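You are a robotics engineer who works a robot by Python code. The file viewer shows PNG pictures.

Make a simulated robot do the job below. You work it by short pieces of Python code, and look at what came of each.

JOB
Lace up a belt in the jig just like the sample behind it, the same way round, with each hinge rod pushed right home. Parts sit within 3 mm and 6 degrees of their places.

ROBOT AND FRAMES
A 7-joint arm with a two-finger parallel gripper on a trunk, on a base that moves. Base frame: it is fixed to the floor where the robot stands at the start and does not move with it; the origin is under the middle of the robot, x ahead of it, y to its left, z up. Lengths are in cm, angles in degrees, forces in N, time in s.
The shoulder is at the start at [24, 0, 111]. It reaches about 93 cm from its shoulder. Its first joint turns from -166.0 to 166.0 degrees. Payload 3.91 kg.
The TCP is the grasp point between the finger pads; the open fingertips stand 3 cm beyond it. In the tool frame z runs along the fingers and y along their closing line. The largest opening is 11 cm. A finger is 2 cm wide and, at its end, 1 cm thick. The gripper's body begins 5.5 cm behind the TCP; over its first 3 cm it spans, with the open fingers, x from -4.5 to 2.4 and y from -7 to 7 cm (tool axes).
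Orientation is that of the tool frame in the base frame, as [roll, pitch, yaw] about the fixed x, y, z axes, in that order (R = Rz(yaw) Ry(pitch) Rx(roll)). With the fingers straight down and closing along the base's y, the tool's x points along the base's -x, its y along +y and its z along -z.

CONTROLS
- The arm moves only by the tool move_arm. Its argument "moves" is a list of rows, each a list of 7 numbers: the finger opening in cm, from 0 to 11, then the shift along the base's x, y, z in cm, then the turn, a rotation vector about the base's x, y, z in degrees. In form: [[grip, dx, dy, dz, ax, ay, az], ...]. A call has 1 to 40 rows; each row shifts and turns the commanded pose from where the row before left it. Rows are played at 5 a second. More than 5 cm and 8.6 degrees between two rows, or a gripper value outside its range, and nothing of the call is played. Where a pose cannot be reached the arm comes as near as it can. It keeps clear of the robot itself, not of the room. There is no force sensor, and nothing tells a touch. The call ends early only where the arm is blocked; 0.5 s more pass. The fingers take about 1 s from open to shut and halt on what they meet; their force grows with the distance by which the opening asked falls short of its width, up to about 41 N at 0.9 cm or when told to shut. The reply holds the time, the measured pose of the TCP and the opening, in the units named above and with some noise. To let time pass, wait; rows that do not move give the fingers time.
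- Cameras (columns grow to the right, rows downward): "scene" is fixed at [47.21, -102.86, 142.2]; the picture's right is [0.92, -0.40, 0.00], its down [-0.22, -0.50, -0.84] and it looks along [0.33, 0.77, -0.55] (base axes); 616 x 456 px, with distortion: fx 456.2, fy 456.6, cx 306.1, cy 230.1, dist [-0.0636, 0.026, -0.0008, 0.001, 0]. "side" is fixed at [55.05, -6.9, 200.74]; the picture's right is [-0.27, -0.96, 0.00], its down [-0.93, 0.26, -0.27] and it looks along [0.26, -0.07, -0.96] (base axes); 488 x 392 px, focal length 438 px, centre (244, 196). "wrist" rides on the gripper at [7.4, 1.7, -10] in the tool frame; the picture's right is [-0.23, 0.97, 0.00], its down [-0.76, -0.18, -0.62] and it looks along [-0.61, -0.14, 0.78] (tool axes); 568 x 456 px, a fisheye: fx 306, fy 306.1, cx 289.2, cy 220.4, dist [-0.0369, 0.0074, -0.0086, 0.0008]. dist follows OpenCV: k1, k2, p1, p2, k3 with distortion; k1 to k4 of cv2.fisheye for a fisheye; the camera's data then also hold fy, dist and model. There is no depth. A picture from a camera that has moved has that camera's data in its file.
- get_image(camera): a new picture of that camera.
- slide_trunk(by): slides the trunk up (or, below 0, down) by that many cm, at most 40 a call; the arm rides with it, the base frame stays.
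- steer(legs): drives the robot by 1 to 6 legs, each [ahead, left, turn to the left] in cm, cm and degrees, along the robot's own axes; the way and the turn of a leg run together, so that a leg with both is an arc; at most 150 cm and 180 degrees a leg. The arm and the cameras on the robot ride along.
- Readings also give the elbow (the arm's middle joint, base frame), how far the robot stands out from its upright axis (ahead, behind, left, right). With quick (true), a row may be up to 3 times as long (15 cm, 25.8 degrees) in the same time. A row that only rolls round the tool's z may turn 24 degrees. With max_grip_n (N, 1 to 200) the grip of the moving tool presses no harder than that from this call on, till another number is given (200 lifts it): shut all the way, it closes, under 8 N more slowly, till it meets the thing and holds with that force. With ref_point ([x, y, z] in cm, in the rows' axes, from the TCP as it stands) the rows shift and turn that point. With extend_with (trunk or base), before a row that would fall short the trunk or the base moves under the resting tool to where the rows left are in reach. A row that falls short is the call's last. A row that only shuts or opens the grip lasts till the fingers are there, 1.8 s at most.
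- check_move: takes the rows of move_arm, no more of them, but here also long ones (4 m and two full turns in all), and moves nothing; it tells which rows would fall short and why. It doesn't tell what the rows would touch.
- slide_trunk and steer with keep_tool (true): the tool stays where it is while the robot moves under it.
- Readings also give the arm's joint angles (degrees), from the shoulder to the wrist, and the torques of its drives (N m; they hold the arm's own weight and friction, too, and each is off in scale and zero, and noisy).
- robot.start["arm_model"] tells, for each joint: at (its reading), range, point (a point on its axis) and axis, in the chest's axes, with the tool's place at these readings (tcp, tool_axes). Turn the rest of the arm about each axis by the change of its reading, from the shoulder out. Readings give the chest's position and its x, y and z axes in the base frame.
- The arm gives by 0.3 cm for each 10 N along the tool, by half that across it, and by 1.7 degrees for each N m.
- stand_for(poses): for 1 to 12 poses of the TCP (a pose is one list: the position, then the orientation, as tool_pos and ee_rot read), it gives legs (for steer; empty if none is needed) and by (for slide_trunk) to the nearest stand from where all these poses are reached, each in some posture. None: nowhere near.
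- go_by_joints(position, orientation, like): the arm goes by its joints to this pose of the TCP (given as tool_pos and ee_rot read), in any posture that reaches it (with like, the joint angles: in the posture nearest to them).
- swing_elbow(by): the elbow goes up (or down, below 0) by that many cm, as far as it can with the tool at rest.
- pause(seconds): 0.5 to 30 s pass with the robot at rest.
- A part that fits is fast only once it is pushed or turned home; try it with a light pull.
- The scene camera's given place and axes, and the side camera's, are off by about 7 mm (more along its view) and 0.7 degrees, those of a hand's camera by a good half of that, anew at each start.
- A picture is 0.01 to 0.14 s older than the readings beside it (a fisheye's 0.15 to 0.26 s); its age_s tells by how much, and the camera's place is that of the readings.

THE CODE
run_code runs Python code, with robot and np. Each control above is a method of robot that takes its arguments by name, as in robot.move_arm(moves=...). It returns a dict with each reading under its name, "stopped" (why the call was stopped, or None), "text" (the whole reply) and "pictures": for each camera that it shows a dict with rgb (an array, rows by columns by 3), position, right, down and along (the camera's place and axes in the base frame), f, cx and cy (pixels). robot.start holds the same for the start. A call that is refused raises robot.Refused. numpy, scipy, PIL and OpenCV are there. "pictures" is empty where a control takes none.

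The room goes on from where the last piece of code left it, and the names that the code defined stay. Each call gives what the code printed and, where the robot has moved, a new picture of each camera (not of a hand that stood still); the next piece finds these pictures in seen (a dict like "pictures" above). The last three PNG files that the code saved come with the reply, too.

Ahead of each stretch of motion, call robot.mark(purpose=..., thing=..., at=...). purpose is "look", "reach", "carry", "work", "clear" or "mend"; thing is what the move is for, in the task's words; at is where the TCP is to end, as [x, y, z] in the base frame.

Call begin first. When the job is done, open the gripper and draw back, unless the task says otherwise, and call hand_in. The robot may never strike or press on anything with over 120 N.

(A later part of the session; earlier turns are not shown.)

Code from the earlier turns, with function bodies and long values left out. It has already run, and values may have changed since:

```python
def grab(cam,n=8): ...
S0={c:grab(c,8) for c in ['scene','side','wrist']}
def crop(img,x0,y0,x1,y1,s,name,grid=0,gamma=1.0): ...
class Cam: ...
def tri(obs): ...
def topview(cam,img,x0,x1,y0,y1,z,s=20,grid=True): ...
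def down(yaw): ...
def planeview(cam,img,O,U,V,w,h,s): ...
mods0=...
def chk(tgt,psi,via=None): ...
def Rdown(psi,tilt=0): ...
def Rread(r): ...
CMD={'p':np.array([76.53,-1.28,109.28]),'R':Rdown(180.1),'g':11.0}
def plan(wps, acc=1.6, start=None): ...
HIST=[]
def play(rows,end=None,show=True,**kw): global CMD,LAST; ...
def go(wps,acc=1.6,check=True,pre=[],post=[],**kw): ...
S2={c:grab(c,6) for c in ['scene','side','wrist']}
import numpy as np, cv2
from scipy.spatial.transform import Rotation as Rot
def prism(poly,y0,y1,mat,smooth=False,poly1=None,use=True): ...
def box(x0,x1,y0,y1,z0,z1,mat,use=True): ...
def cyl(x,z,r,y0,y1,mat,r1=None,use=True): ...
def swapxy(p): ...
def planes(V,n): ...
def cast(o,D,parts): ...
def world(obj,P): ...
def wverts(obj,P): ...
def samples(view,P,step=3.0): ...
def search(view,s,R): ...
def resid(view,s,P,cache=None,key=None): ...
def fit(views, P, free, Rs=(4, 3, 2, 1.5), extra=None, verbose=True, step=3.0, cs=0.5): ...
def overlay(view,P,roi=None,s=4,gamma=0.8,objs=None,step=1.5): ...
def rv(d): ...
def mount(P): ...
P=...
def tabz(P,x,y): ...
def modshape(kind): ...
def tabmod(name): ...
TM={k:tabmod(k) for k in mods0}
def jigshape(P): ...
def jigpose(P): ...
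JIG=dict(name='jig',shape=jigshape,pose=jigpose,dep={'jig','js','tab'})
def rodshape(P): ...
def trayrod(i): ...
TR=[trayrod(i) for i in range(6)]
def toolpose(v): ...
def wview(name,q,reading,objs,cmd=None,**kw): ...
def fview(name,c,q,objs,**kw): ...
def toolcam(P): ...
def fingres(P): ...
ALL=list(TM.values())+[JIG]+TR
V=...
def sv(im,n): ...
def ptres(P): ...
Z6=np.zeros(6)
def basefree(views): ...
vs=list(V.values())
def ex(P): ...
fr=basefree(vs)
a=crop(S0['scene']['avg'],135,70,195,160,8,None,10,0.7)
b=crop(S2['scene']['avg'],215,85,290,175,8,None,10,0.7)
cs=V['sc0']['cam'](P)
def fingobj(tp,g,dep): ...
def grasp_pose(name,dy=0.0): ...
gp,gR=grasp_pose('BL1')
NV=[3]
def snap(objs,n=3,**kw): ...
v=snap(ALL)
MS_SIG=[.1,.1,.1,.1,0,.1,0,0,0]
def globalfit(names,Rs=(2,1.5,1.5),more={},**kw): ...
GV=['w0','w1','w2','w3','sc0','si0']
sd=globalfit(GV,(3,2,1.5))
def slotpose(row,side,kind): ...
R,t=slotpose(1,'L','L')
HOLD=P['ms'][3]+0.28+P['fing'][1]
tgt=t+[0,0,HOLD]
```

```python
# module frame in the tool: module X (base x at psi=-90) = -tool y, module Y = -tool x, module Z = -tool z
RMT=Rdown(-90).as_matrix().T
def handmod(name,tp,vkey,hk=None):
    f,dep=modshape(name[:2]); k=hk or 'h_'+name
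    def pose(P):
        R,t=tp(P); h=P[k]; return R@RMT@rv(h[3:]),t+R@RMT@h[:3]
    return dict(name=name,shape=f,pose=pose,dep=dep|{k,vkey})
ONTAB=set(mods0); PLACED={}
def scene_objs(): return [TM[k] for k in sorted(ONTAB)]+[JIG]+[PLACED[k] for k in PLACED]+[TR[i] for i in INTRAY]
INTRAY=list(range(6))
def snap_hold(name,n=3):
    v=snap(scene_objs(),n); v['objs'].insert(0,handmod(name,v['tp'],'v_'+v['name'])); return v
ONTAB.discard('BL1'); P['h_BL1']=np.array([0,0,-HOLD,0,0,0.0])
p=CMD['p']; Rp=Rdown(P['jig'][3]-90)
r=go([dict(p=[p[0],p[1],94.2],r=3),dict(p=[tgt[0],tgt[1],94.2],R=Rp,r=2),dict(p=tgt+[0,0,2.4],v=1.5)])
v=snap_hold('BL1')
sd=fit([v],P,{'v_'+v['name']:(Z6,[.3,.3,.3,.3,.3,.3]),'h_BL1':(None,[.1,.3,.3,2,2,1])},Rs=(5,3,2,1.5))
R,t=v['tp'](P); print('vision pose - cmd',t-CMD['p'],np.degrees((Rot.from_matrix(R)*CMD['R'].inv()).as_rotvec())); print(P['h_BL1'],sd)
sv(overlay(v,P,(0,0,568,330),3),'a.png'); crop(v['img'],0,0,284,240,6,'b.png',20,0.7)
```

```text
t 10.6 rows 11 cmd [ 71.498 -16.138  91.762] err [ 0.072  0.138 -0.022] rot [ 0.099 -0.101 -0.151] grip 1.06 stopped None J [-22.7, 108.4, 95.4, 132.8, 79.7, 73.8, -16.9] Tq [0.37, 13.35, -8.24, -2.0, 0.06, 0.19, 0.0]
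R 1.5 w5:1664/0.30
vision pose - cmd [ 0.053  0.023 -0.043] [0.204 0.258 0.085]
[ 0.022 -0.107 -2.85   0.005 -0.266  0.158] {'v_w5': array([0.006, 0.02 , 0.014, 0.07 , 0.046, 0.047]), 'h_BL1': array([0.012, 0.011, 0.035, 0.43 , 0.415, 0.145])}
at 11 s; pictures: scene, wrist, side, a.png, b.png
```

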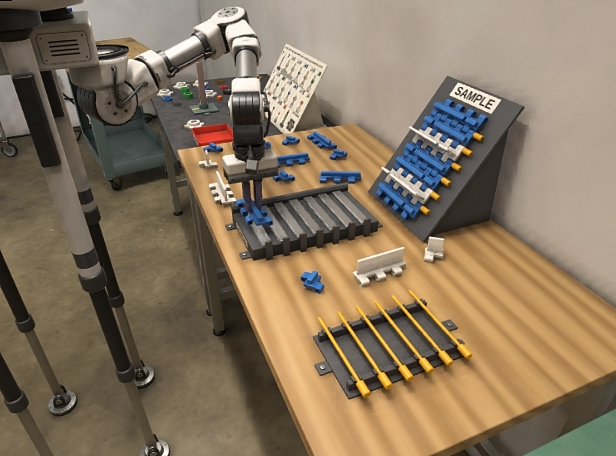

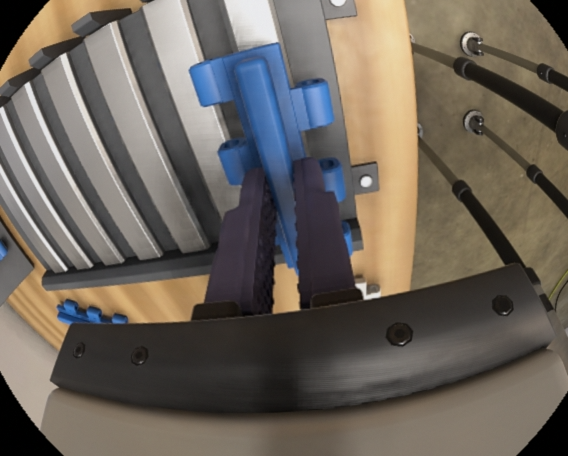

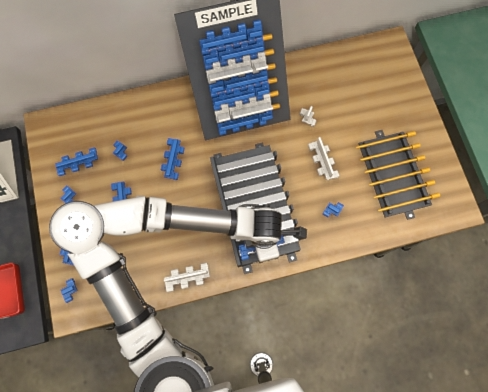

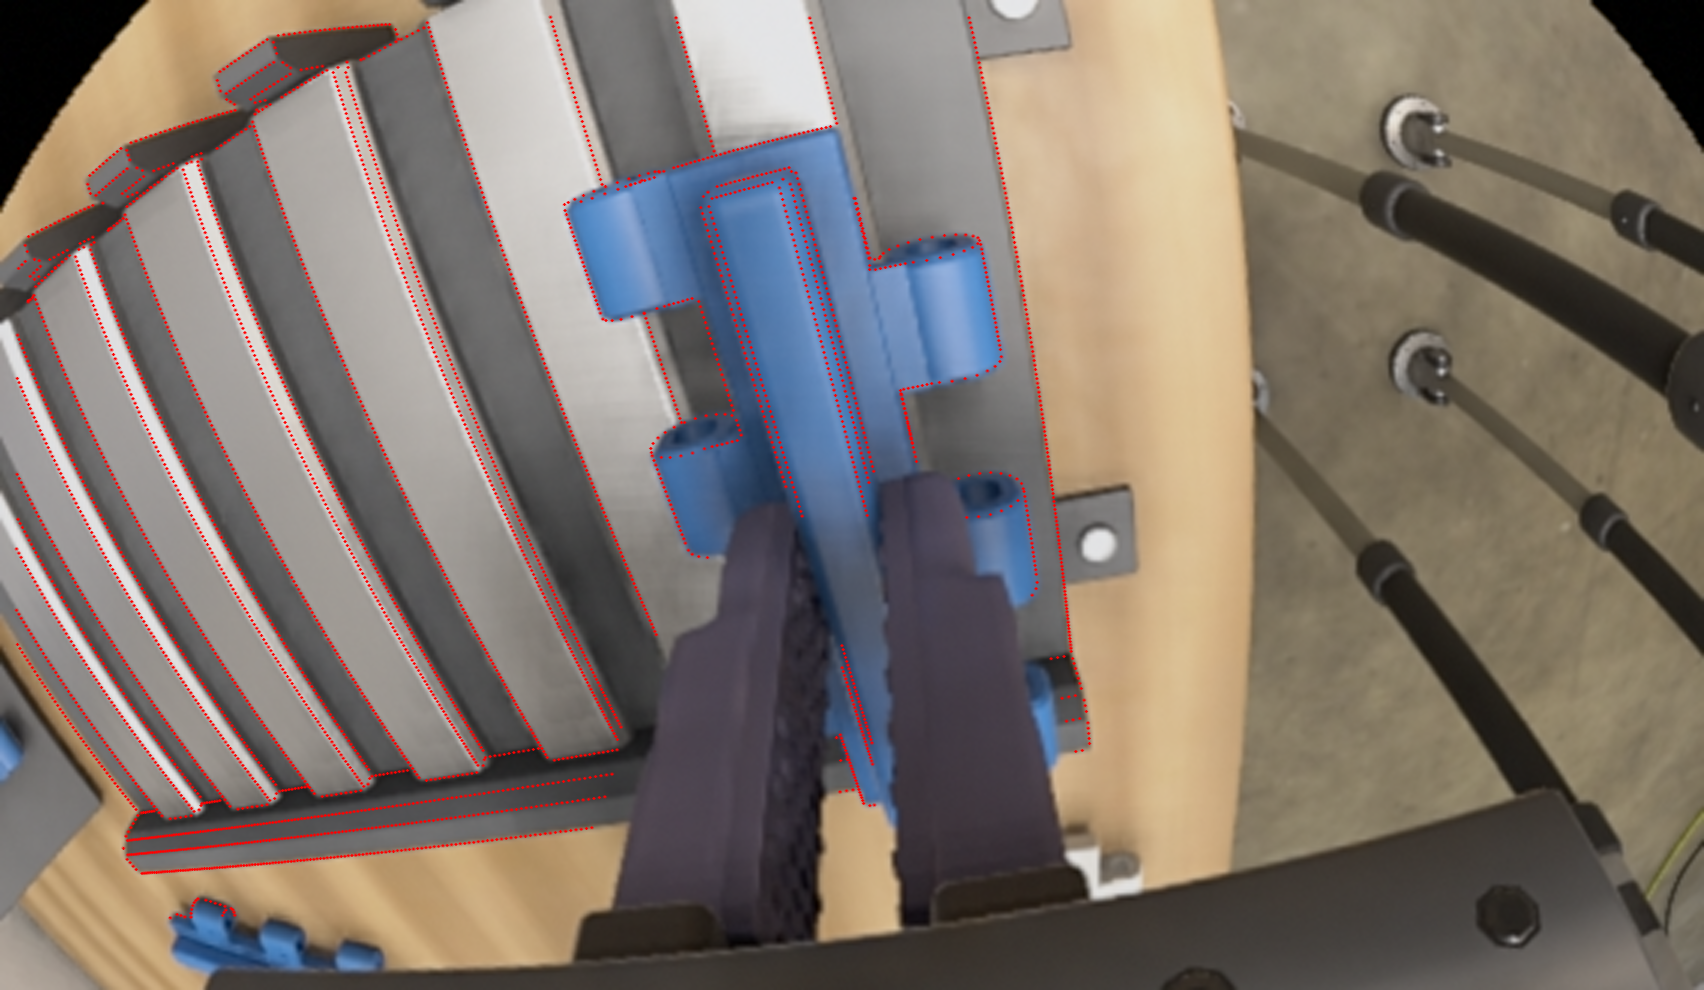

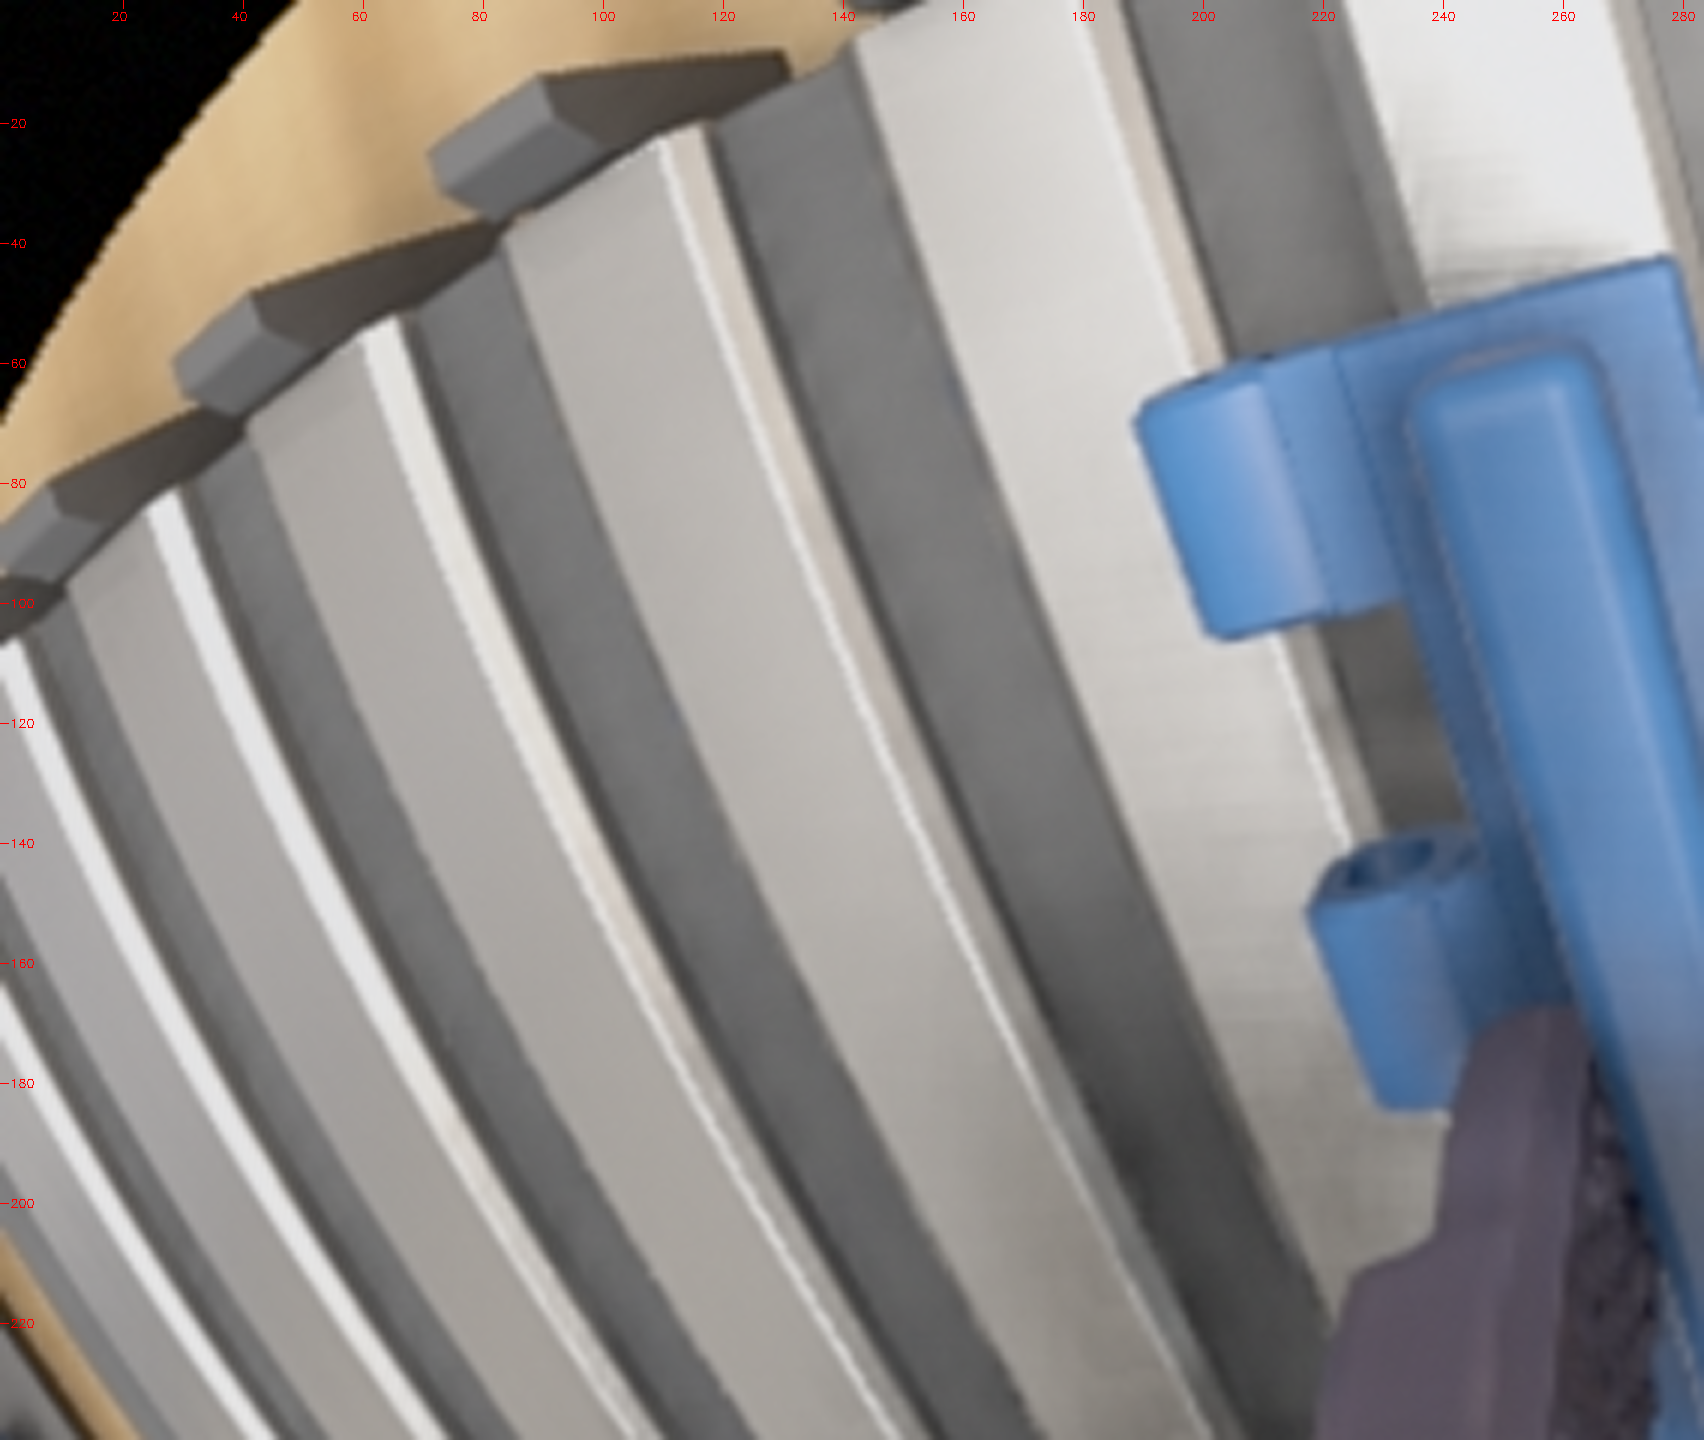

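```python
P['js'][0:3]=[0.97,1.25,0.66]; P['jc']=np.array([0.3,0.4,0.5,0.4,0.5])
def jigshape(P):
    a,b,h,hl,pt,bx,yr,fi,fo,ft,si,so,sx,st=P['js']; c,fcy,fcz,scy,scz=P['jc']; z0=P['tab'][0]-P['jig'][2]
    parts=[box(-bx,bx,yr,fi,z0,0,'dark'),swapxy(prism([(fi,z0),(fo,z0),(fo,ft),(fi+fcy,ft),(fi,ft-fcz)],-bx,bx,'dark'))]
    for i in range(7):
        x=(i-3)*pt; parts.append(prism([(x-b,0),(x+b,0),(x+b,h-c),(x+a,h),(x-a,h),(x-b,h-c)],-hl,hl,'dark'))
        parts.append(swapxy(prism([(so,z0),(si,z0),(si,st-scz),(si-scy,st),(so,st)],x-sx,x+sx,'dark')))
    return parts
JIG['shape']=jigshape; JIG['dep']={'jig','js','tab','jc'}
GV=['w0','w1','w2','w3','w5','sc0','si0']
MORE={'jc':(None,.1),'h_BL1':(None,[.1,.3,.3,1,1,1])}
sd=globalfit(GV,(2.5,2,1.5,1.5),MORE)
for k in ['mount','fing','tab','jig','ms','mb','mw','js','jc','v_w0','v_w1','v_w2','v_w3','v_w5','h_BL1']: print(k,P[k],sd.get(k))
sv(overlay(v,P,(0,0,284,300),5,0.7),'a.png'); sv(overlay(V['w0'],P,(170,140,350,330),7,0.7),'b.png')
```

```text
R 1.5 w0:846/0.32 w1:1432/0.24 w2:861/0.39 w3:708/0.32 w5:1482/0.22 sc0:607/0.13 si0:628/0.15
R 1.5 w0:842/0.30 w1:1501/0.25 w2:860/0.38 w3:706/0.33 w5:1498/0.20 sc0:601/0.13 si0:626/0.16
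mount [-0.492 -0.073  0.245 -0.472 -0.057 -0.608] [0.027 0.02  0.157 0.056 0.067 0.081]
fing [0.974 1.978 0.049] [0.009 0.159 0.013]
tab [82.866 -0.005  0.004] [0.161 0.083 0.081]
jig [ 83.458 -18.194  85.828  -0.687] [0.044 0.05  0.161 0.095]
ms [0.699 0.89  1.149 0.636 0.    0.111 0.    2.    2.   ] [0.006 0.005 0.007 0.019 0.009]
mb [0.569 1.8   0.482] [0.007 0.02  0.018]
mw [0.224 4.219 0.455] [0.029 0.036 0.045]
js [ 0.957  1.164  0.727  7.989  4.    15.452 -7.981  8.052  9.378  1.763 -8.047 -8.976  0.662  1.798] [0.006 0.014 0.021 0.026 0.014 0.035 0.034 0.033 0.032 0.044 0.029 0.023 0.044]
jc [0.445 0.452 0.637 0.44  0.543] [0.048 0.031 0.046 0.058 0.084]
v_w0 [ 0.02   0.038 -0.057  0.009  0.014  0.025] [0.047 0.049 0.05  0.058 0.068 0.052]
v_w1 [-0.078  0.066  0.031 -0.003  0.026 -0.026] [0.041 0.042 0.039 0.057 0.066 0.046]
v_w2 [-0.006 -0.043  0.083  0.013 -0.016  0.031] [0.038 0.038 0.039 0.07  0.06  0.051]
v_w3 [ 0.062 -0.032 -0.029  0.04   0.007 -0.057] [0.038 0.037 0.039 0.071 0.06  0.053]
v_w5 [ 0.005 -0.024 -0.039 -0.018  0.033  0.045] [0.04  0.043 0.04  0.069 0.061 0.06 ]
h_BL1 [ 0.039 -0.027 -2.933  0.349  0.047  0.121] [0.017 0.027 0.161 0.477 0.603 0.192]
at 11 s; pictures: a.png, b.png
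```

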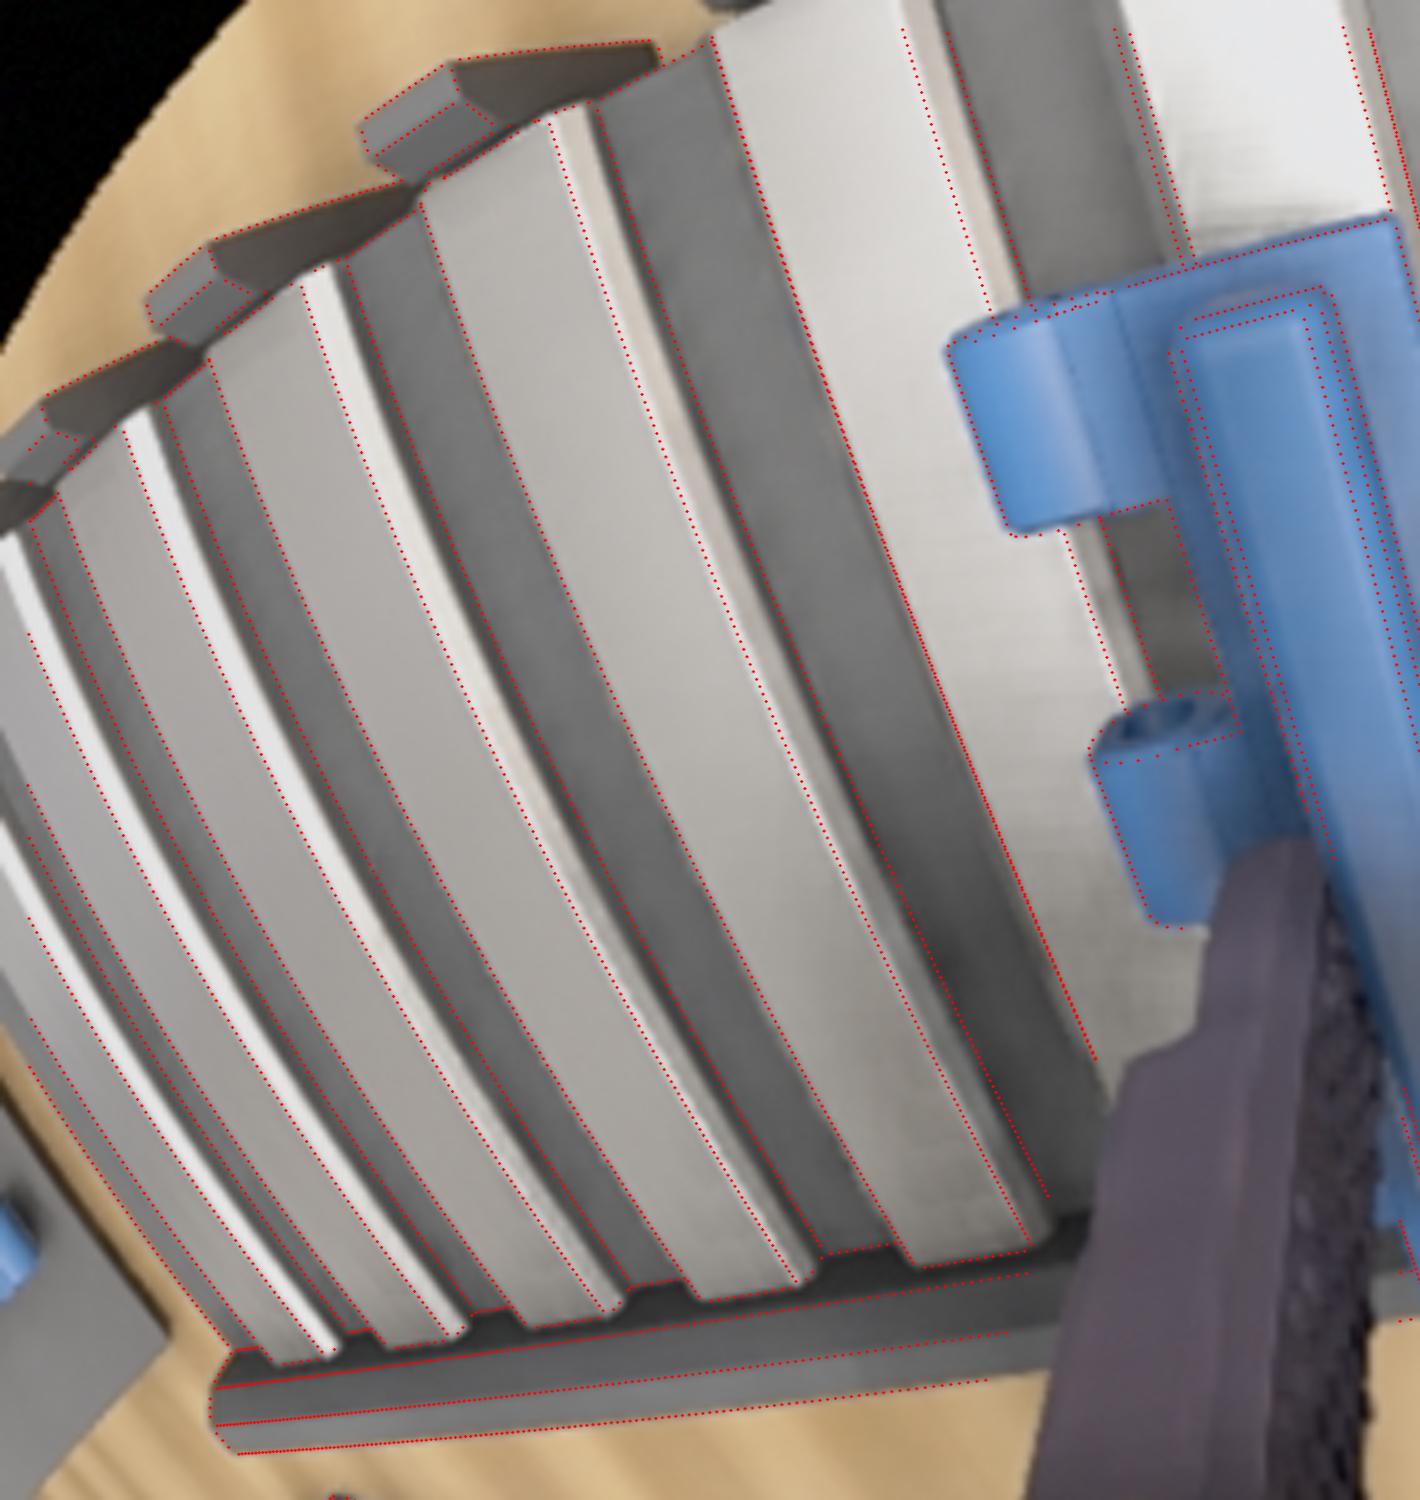

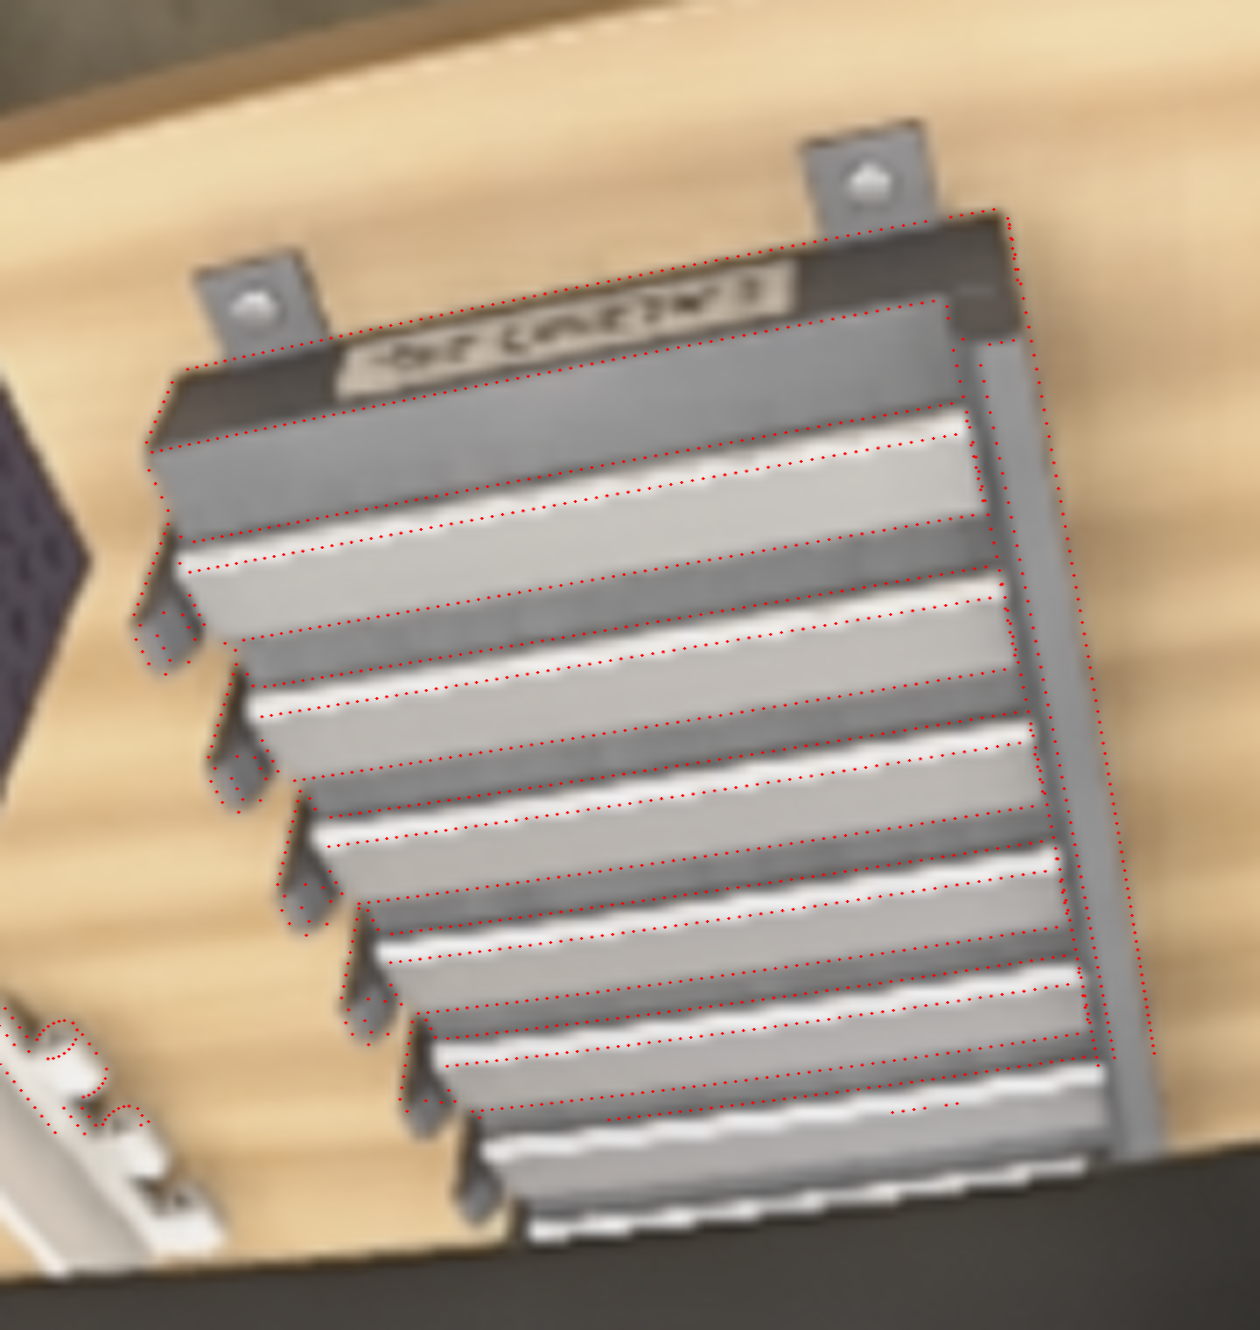

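```python
def hold_fit(v,name,Rs=(5,3,2,1.5),verbose=True):
    hk='h_'+name; h0=P[hk].copy(); h0[[0,3,4,5]]=[0.02,0,0,0]
    fr={'v_'+v['name']:(Z6,[.15,.15,.15,.15,.15,.15]),hk:(h0,[.05,.3,.2,.8,.3,.3])}
    for k in PLACED: fr['j_'+k]=(None,[.05,.05,0,0,0,.3])
    return fit([v],P,fr,Rs=Rs,verbose=verbose)
def slot_err(v,name,slot):
    Rm,tm=v['objs'][0]['pose'](P); Rs_,ts=slotpose(*slot)
    return Rs_.T@(tm-ts),np.degrees(Rot.from_matrix(Rs_.T@Rm).as_rotvec())
def place_target(v,name,slot,dz=0.04,off=(0,0)):
    Rm,tm=v['objs'][0]['pose'](P); Rs_,ts=slotpose(*slot); e,er=slot_err(v,name,slot)
    a=np.array([-er[0] if abs(er[0])>0.5 else 0,0,-er[2] if abs(er[2])>0.15 else 0]); dR=Rot.from_rotvec(np.radians(Rs_@a))
    Rt,tt=v['tp'](P); new=ts+Rs_@np.array([off[0],off[1],dz])+dR.apply(tt-tm)
    return CMD['p']+(new-tt),dR*CMD['R']
hold_fit(v,'BL1',(2,1.5)); print(P['h_BL1'],slot_err(v,'BL1',(1,'L','L')))
tp_,tR=place_target(v,'BL1',(1,'L','L')); print(tp_)
r=go([dict(p=tp_+[0,0,1.6],R=tR,r=0.4,v=0.8),dict(p=tp_,v=0.6)],acc=0.8)
v=snap_hold('BL1'); hold_fit(v,'BL1'); print(P['h_BL1'],slot_err(v,'BL1',(1,'L','L')))
R,t=v['tp'](P); print('vision pose - cmd',t-CMD['p'],np.degrees((Rot.from_matrix(R)*CMD['R'].inv()).as_rotvec()))
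sv(overlay(v,P,(0,0,440,330),4),'a.png')
```

```text
R 1.5 w5:1943/0.20
[ 0.039 -0.025 -2.948  0.296  0.041  0.077] (array([0.081, 0.025, 2.247]), array([ 0.308, -0.009,  0.016]))
[ 71.417 -16.162  89.555]
t 12.1 rows 5 cmd [ 71.417 -16.162  89.555] err [-0.027 -0.048  0.075] rot [ 0.1   -0.001 -0.15 ] grip 1.06 stopped None J [-21.3, 106.9, 98.8, 132.6, 83.0, 72.3, -17.9] Tq [0.17, 13.87, -7.8, -0.49, 0.25, 0.01, -0.15]
R 1.5 w6:1833/0.20
[ 0.039 -0.029 -2.915  0.612  0.061  0.027] (array([ 0.083, -0.166,  0.128]), array([ 0.679,  0.039, -0.023]))
vision pose - cmd [ 0.107 -0.027  0.016] [ 0.069 -0.019 -0.087]
at 12 s; pictures: scene, wrist, side, a.png
```

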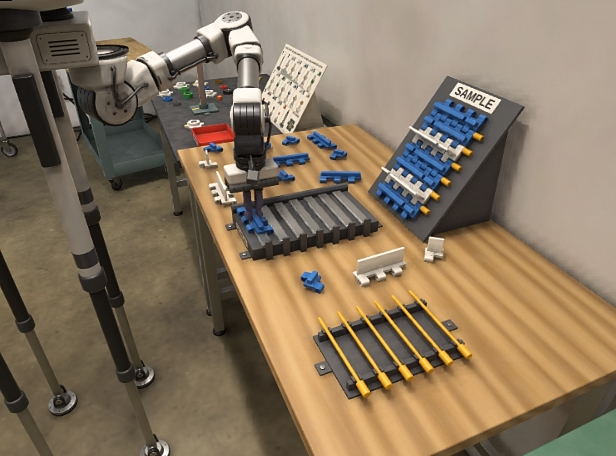

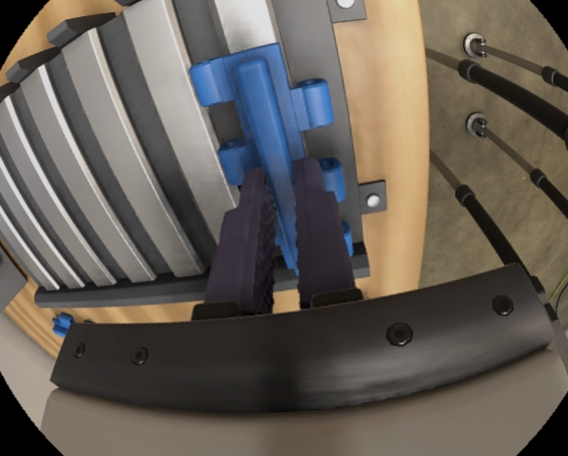

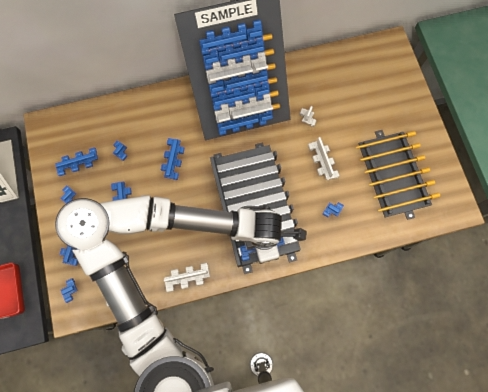

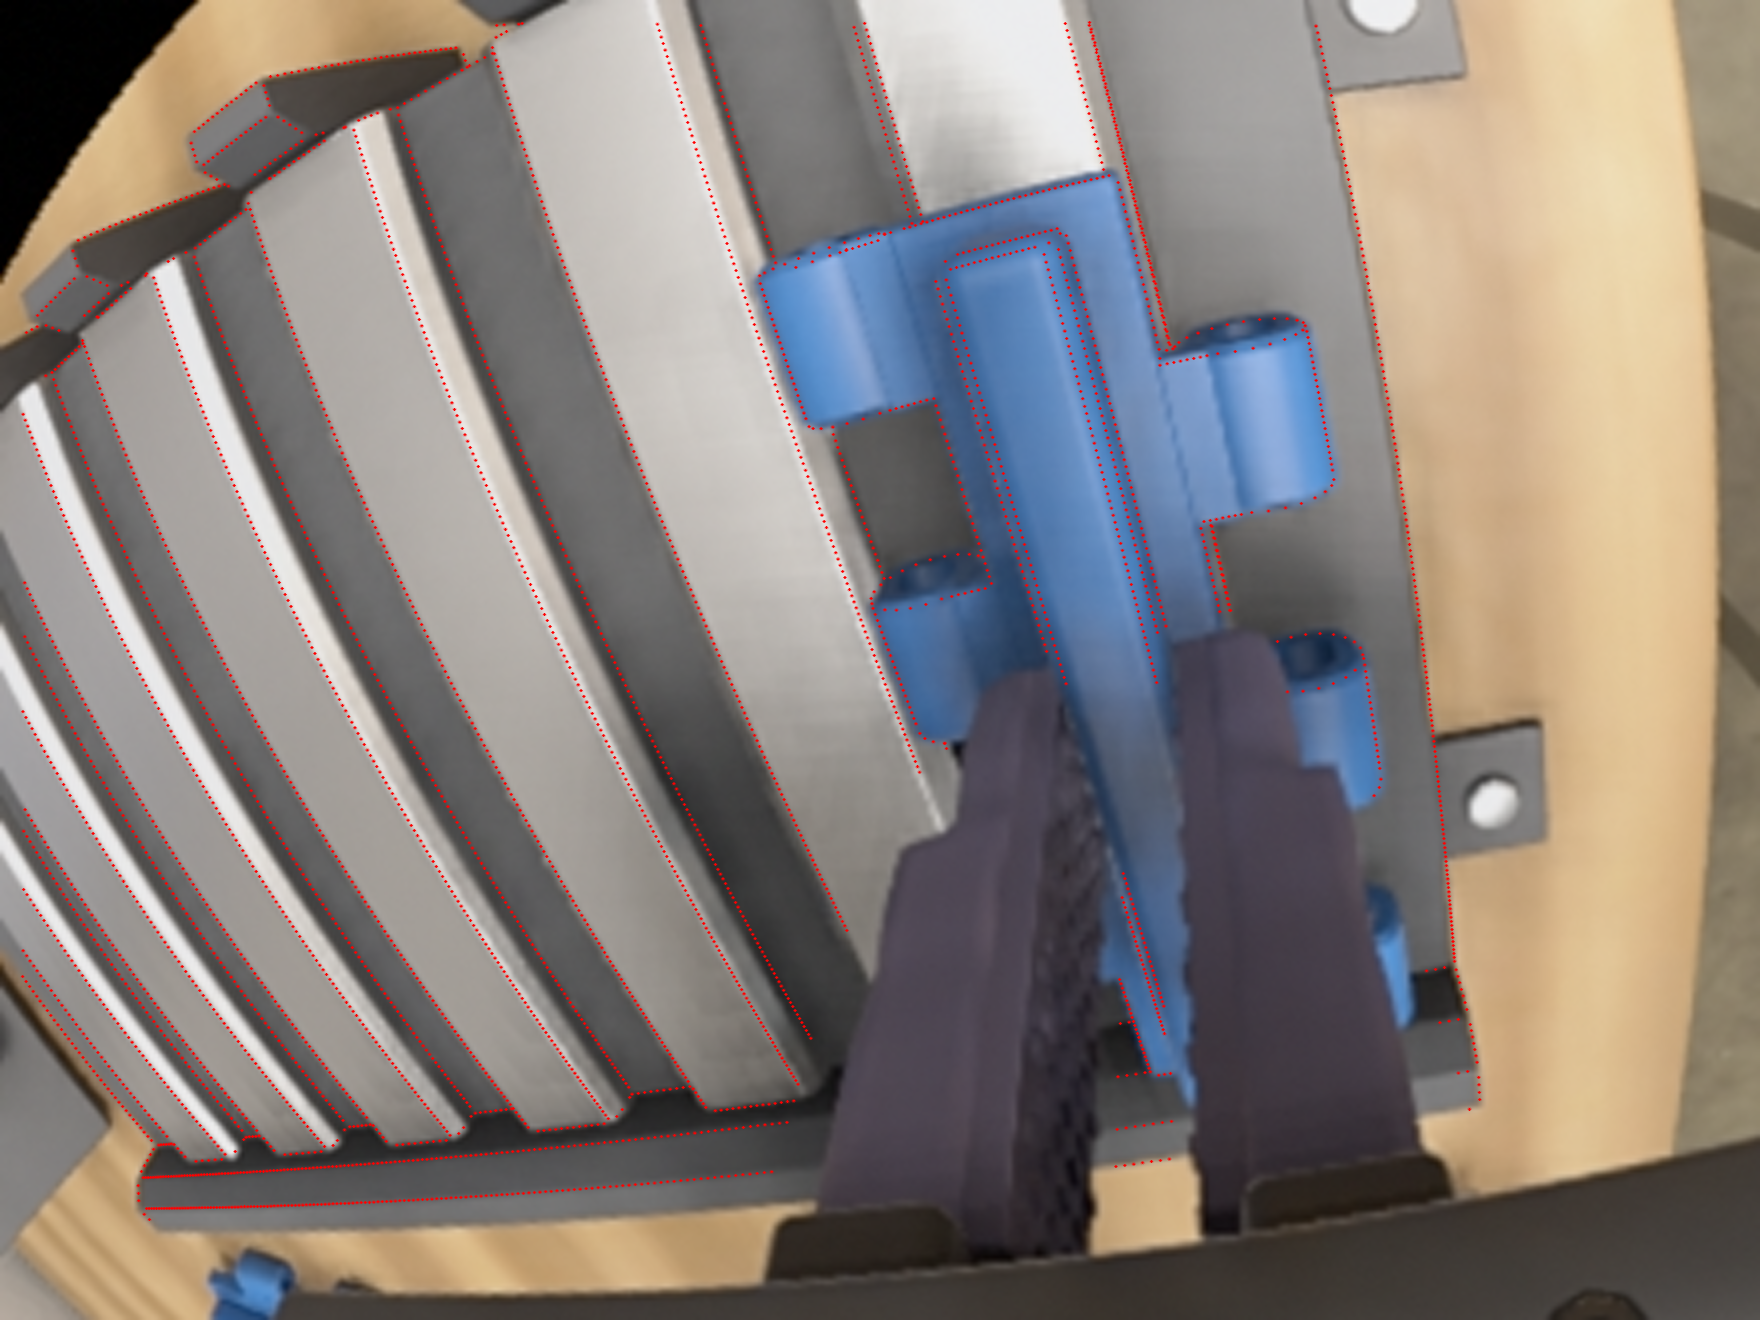

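```python
tp_,tR=place_target(v,'BL1',(1,'L','L'),dz=0.02); print(tp_-CMD['p'])
r=go([dict(p=tp_)],check=False)
v=snap_hold('BL1'); hold_fit(v,'BL1'); print(P['h_BL1'],slot_err(v,'BL1',(1,'L','L')))
R,t=v['tp'](P); print('vision pose - cmd',t-CMD['p'],np.degrees((Rot.from_matrix(R)*CMD['R'].inv()).as_rotvec()))
def report():
    for k,w in V.items():
        if w.get('cmd'):
            R,t=w['tp'](P); c=w['cmd']; f=lambda Rr:np.degrees((Rr*c['R'].inv()).as_rotvec())
            print(k,'vis',(t-c['p']).round(2),f(Rot.from_matrix(R)).round(2),'| pic',(w['reads'][0][0]-c['p']).round(2),f(w['reads'][1][0]).round(2),'| read',(w['reads'][0][1]-c['p']).round(2),f(w['reads'][1][1]).round(2))
report()
```

```text
[-0.081  0.202 -0.108]
t 12.6 rows 1 cmd [ 71.337 -15.96   89.447] err [ 0.093 -0.02   0.053] rot [-0.003 -0.3    0.05 ] grip 1.06 stopped None J [-21.5, 107.0, 99.0, 133.0, 83.5, 72.1, -18.4] Tq [0.39, 13.59, -7.53, 0.58, -0.3, 0.01, -0.14]
R 1.5 w7:1803/0.20
[ 0.035 -0.049 -2.908  0.824  0.069  0.09 ] (array([ 0.029, -0.123,  0.062]), array([ 0.86 , -0.041,  0.061]))
vision pose - cmd [ 0.135 -0.164  0.052] [ 0.037 -0.108 -0.067]
w2 vis [ 0.02 -0.18  0.12] [-0.01  0.22 -0.32] | pic [-0.01 -0.14  0.09] [-0.04  0.26 -0.4 ] | read [ 0.06 -0.13 -0.02] [-0.01  0.2  -0.3 ]
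w3 vis [-0.03  0.14  0.  ] [0.03 0.14 0.13] | pic [-0.05  0.16 -0.  ] [-0.01  0.16  0.24] | read [-0.13  0.19  0.07] [-0.    0.1   0.13]
w4 vis [-0.08  0.19  0.  ] [-0.    0.13  0.18] | pic [-0.05  0.17 -0.03] [-0.01  0.16  0.23] | read [-0.12  0.2   0.04] [-0.    0.1   0.13]
w5 vis [ 0.02  0.14 -0.04] [ 0.01 -0.05 -0.1 ] | pic [-0.03  0.2   0.03] [-0.02 -0.06 -0.2 ] | read [ 0.07  0.14 -0.02] [ 0.1  -0.1  -0.15]
w6 vis [ 0.11 -0.03  0.02] [ 0.07 -0.02 -0.09] | pic [ 0.15  0.12 -0.02] [ 0.04  0.04 -0.08] | read [-0.03 -0.05  0.08] [ 0.1  -0.   -0.15]
w7 vis [ 0.13 -0.16  0.05] [ 0.04 -0.11 -0.07] | pic [ 0.04 -0.01  0.03] [-0.06 -0.08 -0.05] | read [ 0.09 -0.02  0.05] [-0.   -0.3   0.05]
at 13 s; pictures: scene, wrist, side
```

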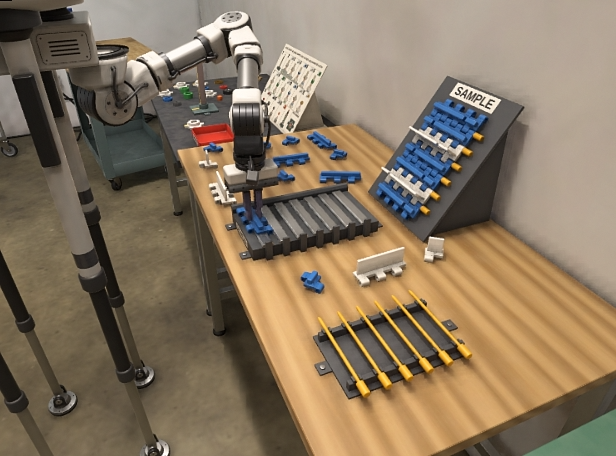

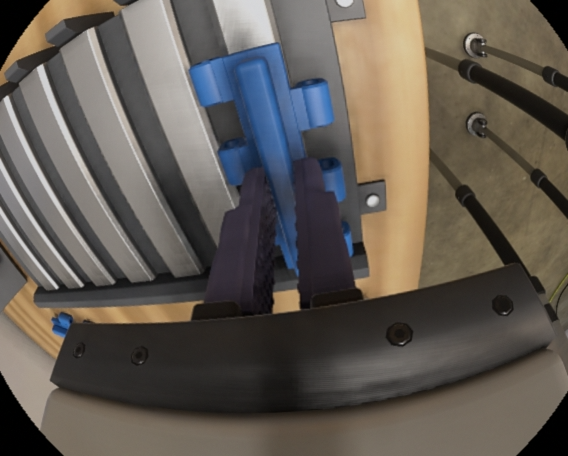

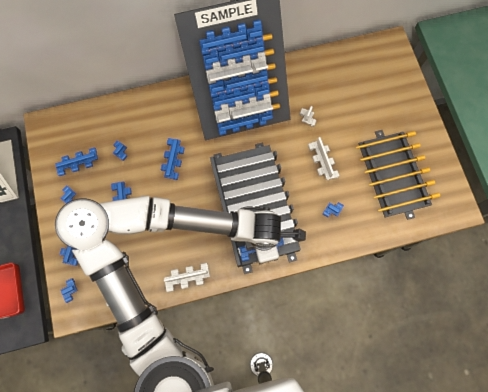

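```python
def shift(a,b,roi):
    x0,y0,x1,y1=roi; f=lambda im:(im[y0:y1,x0:x1,2]-im[y0:y1,x0:x1,0]).astype(np.float32)
    w=np.eye(2,3,dtype=np.float32)
    try: cc,w=cv2.findTransformECC(f(a),f(b),w,cv2.MOTION_TRANSLATION,(3,100,1e-6),None,3)
    except Exception as e: return None
    return w[:,2].round(2)
for k in ['w3','w5','w6','w7']:
    print(k,[shift(V['w4']['img'],V[k]['img'],roi) for roi in [(180,50,225,115),(260,35,295,65),(300,70,342,135),(212,132,240,178),(340,212,360,262)]])
sv(np.hstack([crop(V[k]['img'],250,190,380,310,4,None,20,0.6) for k in ['w5','w6','w7']]),'a.png')
S3=grab('scene',6); crop(S3['avg'],220,170,300,260,12,'b.png',10,0.7)
```

```text
w3 [array([ 0.21, -0.1 ], dtype=float32), array([0.21, 0.02], dtype=float32), array([ 0.1 , -0.06], dtype=float32), array([-0.18, -0.91], dtype=float32), None]
w5 [array([ 0.02, -0.06], dtype=float32), array([-0.15,  0.21], dtype=float32), array([ 0.49, -0.01], dtype=float32), array([-0.08,  0.54], dtype=float32), array([ 0.68, -0.86], dtype=float32)]
w6 [array([0.11, 0.01], dtype=float32), array([-0.16,  0.28], dtype=float32), array([ 0.47, -0.1 ], dtype=float32), array([0.09, 0.68], dtype=float32), array([1.24, 1.2 ], dtype=float32)]
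w7 [array([0.11, 0.02], dtype=float32), array([-0.09,  0.29], dtype=float32), array([ 0.42, -0.1 ], dtype=float32), array([0.2 , 0.79], dtype=float32), array([1.23, 1.2 ], dtype=float32)]
at 13 s; pictures: a.png, b.png
```

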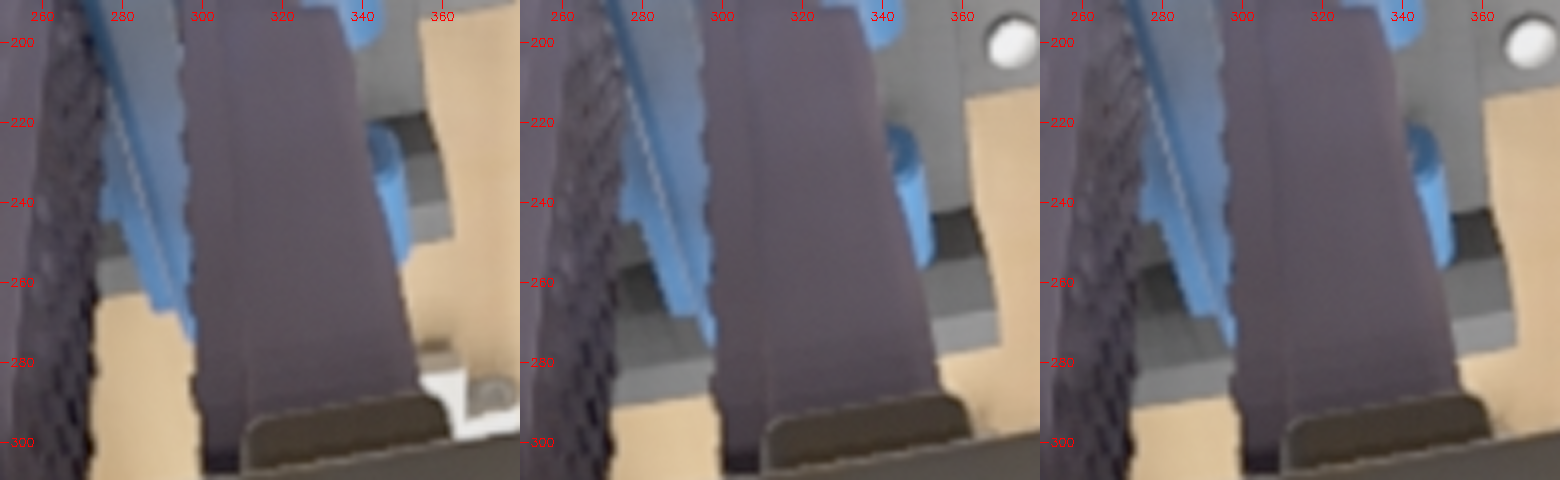

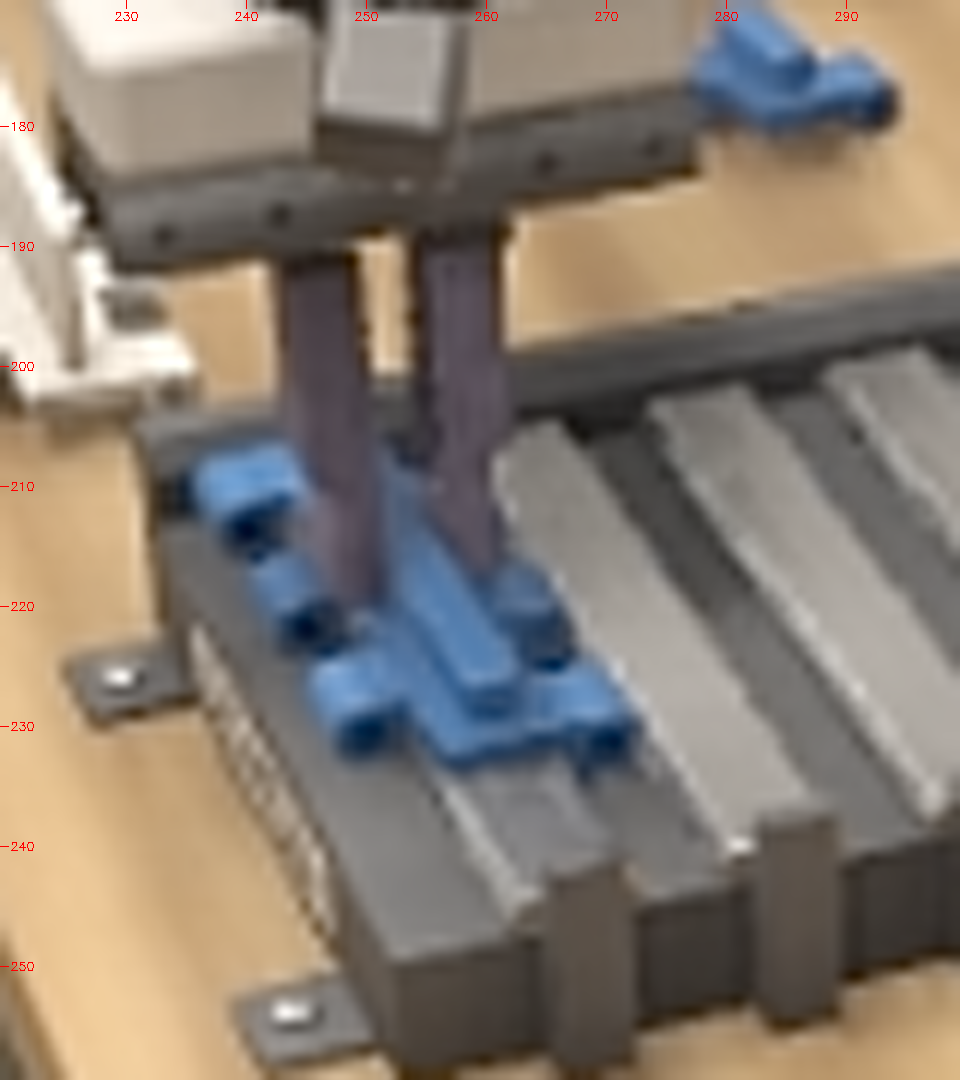

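```python
AM=robot.start['arm_model']
def fk(q):
    R=np.eye(3);t=np.zeros(3);pts=[];axs=[]
    for i in range(7):
        p=R@np.array(AM['point'][i])+t; a=R@np.array(AM['axis'][i]); a/=np.linalg.norm(a); pts.append(p);axs.append(a)
        dR=rv(a*(q[i]-AM['at'][i])); R=dR@R; t=dR@(t-p)+p
    tcp=R@np.array(AM['tcp'])+t; pts=np.array(pts);axs=np.array(axs)
    J=np.vstack([np.cross(axs,(tcp-pts)/100).T,axs.T])
    return tcp,R@np.array(AM['tool_axes']).T,J,pts
for h in HIST:
    r=h['r']; tcp,Rt,J,_=fk(r['joint angles']); ca=np.array(r['chest axes']).T
    print('fk-cmd',(np.array([35.8,8.12,110.85])+rv([0,0,0.1])@tcp-h['cmd']['p']).round(2),np.degrees(Rot.from_matrix(rv([0,0,.1])@Rt@h['cmd']['R'].inv().as_matrix()).as_rotvec()).round(2),'chest',r['chest position'],r['robot x, y, heading'],r['trunk travel left (down, up)'],r['joint torques'])
print((J[:3]*10).round(2))
```

```text
fk-cmd [ 0.05 -0.12  0.22] [ 0.01  0.17 -0.34] chest [35.87, 8.12, 110.72] [21.56, 8.14, 0.4] [-62.5, 5.7] [-0.41, 12.27, -7.35, -1.38, 0.21, -0.01, -0.04]
fk-cmd [-0.04  0.16  0.2 ] [0.03 0.13 0.03] chest [35.87, 8.12, 110.72] [21.56, 8.14, 0.4] [-62.5, 5.7] [0.12, 12.69, -7.03, 0.16, 0.26, 0.04, -0.04]
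fk-cmd [-0.04  0.16  0.2 ] [0.03 0.13 0.03] chest [35.87, 8.13, 110.71] [21.56, 8.14, 0.4] [-62.5, 5.7] [-0.08, 13.43, -7.26, 0.19, 0.11, 0.15, -0.14]
fk-cmd [0.01 0.19 0.16] [ 0.07  0.03 -0.1 ] chest [35.88, 8.12, 110.72] [21.56, 8.14, 0.4] [-62.5, 5.7] [0.37, 13.35, -8.24, -2.0, 0.06, 0.19, 0.0]
fk-cmd [ 0.07 -0.01  0.18] [ 0.05  0.06 -0.24] chest [35.88, 8.13, 110.72] [21.56, 8.14, 0.4] [-62.5, 5.7] [0.17, 13.87, -7.8, -0.49, 0.25, 0.01, -0.15]
fk-cmd [ 0.13 -0.05  0.17] [ 0.   -0.25 -0.01] chest [35.89, 8.13, 110.71] [22.04, 8.18, 0.1] [-62.5, 5.7] [0.39, 13.59, -7.53, 0.58, -0.3, 0.01, -0.14]
[[-2.42  1.98 -0.04 -3.96  1.84  0.67 -0.  ]
 [-2.56  0.78  2.64  1.4  -0.64  1.94 -0.  ]
 [-0.    1.5  -3.05 -0.51  0.01  0.   -0.  ]]
at 13 s; pictures: none, as the robot has not moved
```

```python
import copy
def camrel(vn,gam,shape=None):
    v=V[vn]; w=dict(v); w['img']=(255*(v['img']/255)**gam).astype(np.float32)
    Q=copy.deepcopy(P); Q['h_BL1']=np.array([0.03,-0.05,-2.9,0,0,0.]); 
    w['objs']=[handmod('BL1',v['tp'],'v_'+vn)]+[o for o in v['objs'] if o['name']!='BL1']; w['skip']=[o['name'] for o in w['objs'][1:]]
    fr={'h_BL1':(None,[.3,.3,.3,2,2,2])}
    if shape: fr.update(shape)
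    sd=fit([w],Q,fr,Rs=(4,3,2,1.5),verbose=False,step=2)
    return Q,w
for gam in (1,1.6,2.2):
    for vn in ['w3','w4','w5','w6','w7']:
        Q,w=camrel(vn,gam); print(gam,vn,Q['h_BL1'],round(w['med'],2))
Rm,tm=TM['BL1']['pose'](P); R,t=V['w3']['tp'](P); print('from table fit',RMT.T@R.T@(tm-t))
Q,w=camrel('w3',1.6); s=w['s']
im=crop(w['img'],170,25,370,295,5,None,0,0.8)
for u,n,rr,ww in zip(s['m'],s['n'],s['res'],s['w']):
    if ww>0.1:
        a=(u-[170,25]+.5)*5; b=a+n*rr*5*4; cv2.line(im,tuple(a.astype(int).tolist()),tuple(b.astype(int).tolist()),(255,0,0),1); cv2.circle(im,tuple(a.astype(int).tolist()),1,(255,255,0),-1)
sv(im,'a.png')
```

```text
1 w3 [ 0.006 -0.113 -2.798 -0.515 -0.875 -0.119] 0.36
1 w4 [ 0.015 -0.116 -2.78  -0.421 -0.171 -0.037] 0.3
1 w5 [ 0.035 -0.017 -2.964  0.795  0.871  0.141] 0.52
1 w6 [ 0.035 -0.038 -2.909  1.24   0.641  0.232] 0.56
1 w7 [ 0.028 -0.059 -2.885  1.514  0.735  0.317] 0.51
1.6 w3 [ 0.005 -0.124 -2.769 -0.53  -1.103 -0.189] 0.35
1.6 w4 [ 0.011 -0.127 -2.745 -0.385 -0.278 -0.074] 0.32
1.6 w5 [ 0.038 -0.009 -2.982  1.2    0.605  0.262] 0.61
1.6 w6 [ 0.03  -0.052 -2.921  1.514  0.478  0.396] 0.54
1.6 w7 [ 0.031 -0.051 -2.925  1.517  0.576  0.425] 0.52
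2.2 w3 [ 0.003 -0.134 -2.743 -0.591 -1.122 -0.242] 0.27
2.2 w4 [ 0.008 -0.136 -2.717 -0.395 -0.253 -0.107] 0.33
2.2 w5 [ 0.042 -0.005 -2.995  1.428  0.603  0.335] 0.58
2.2 w6 [ 0.032 -0.043 -2.949  1.507  0.522  0.472] 0.51
2.2 w7 [ 0.033 -0.047 -2.954  1.451  0.654  0.489] 0.48
from table fit [ 0.006 -0.115 -2.792]
at 13 s; pictures: a.png
```

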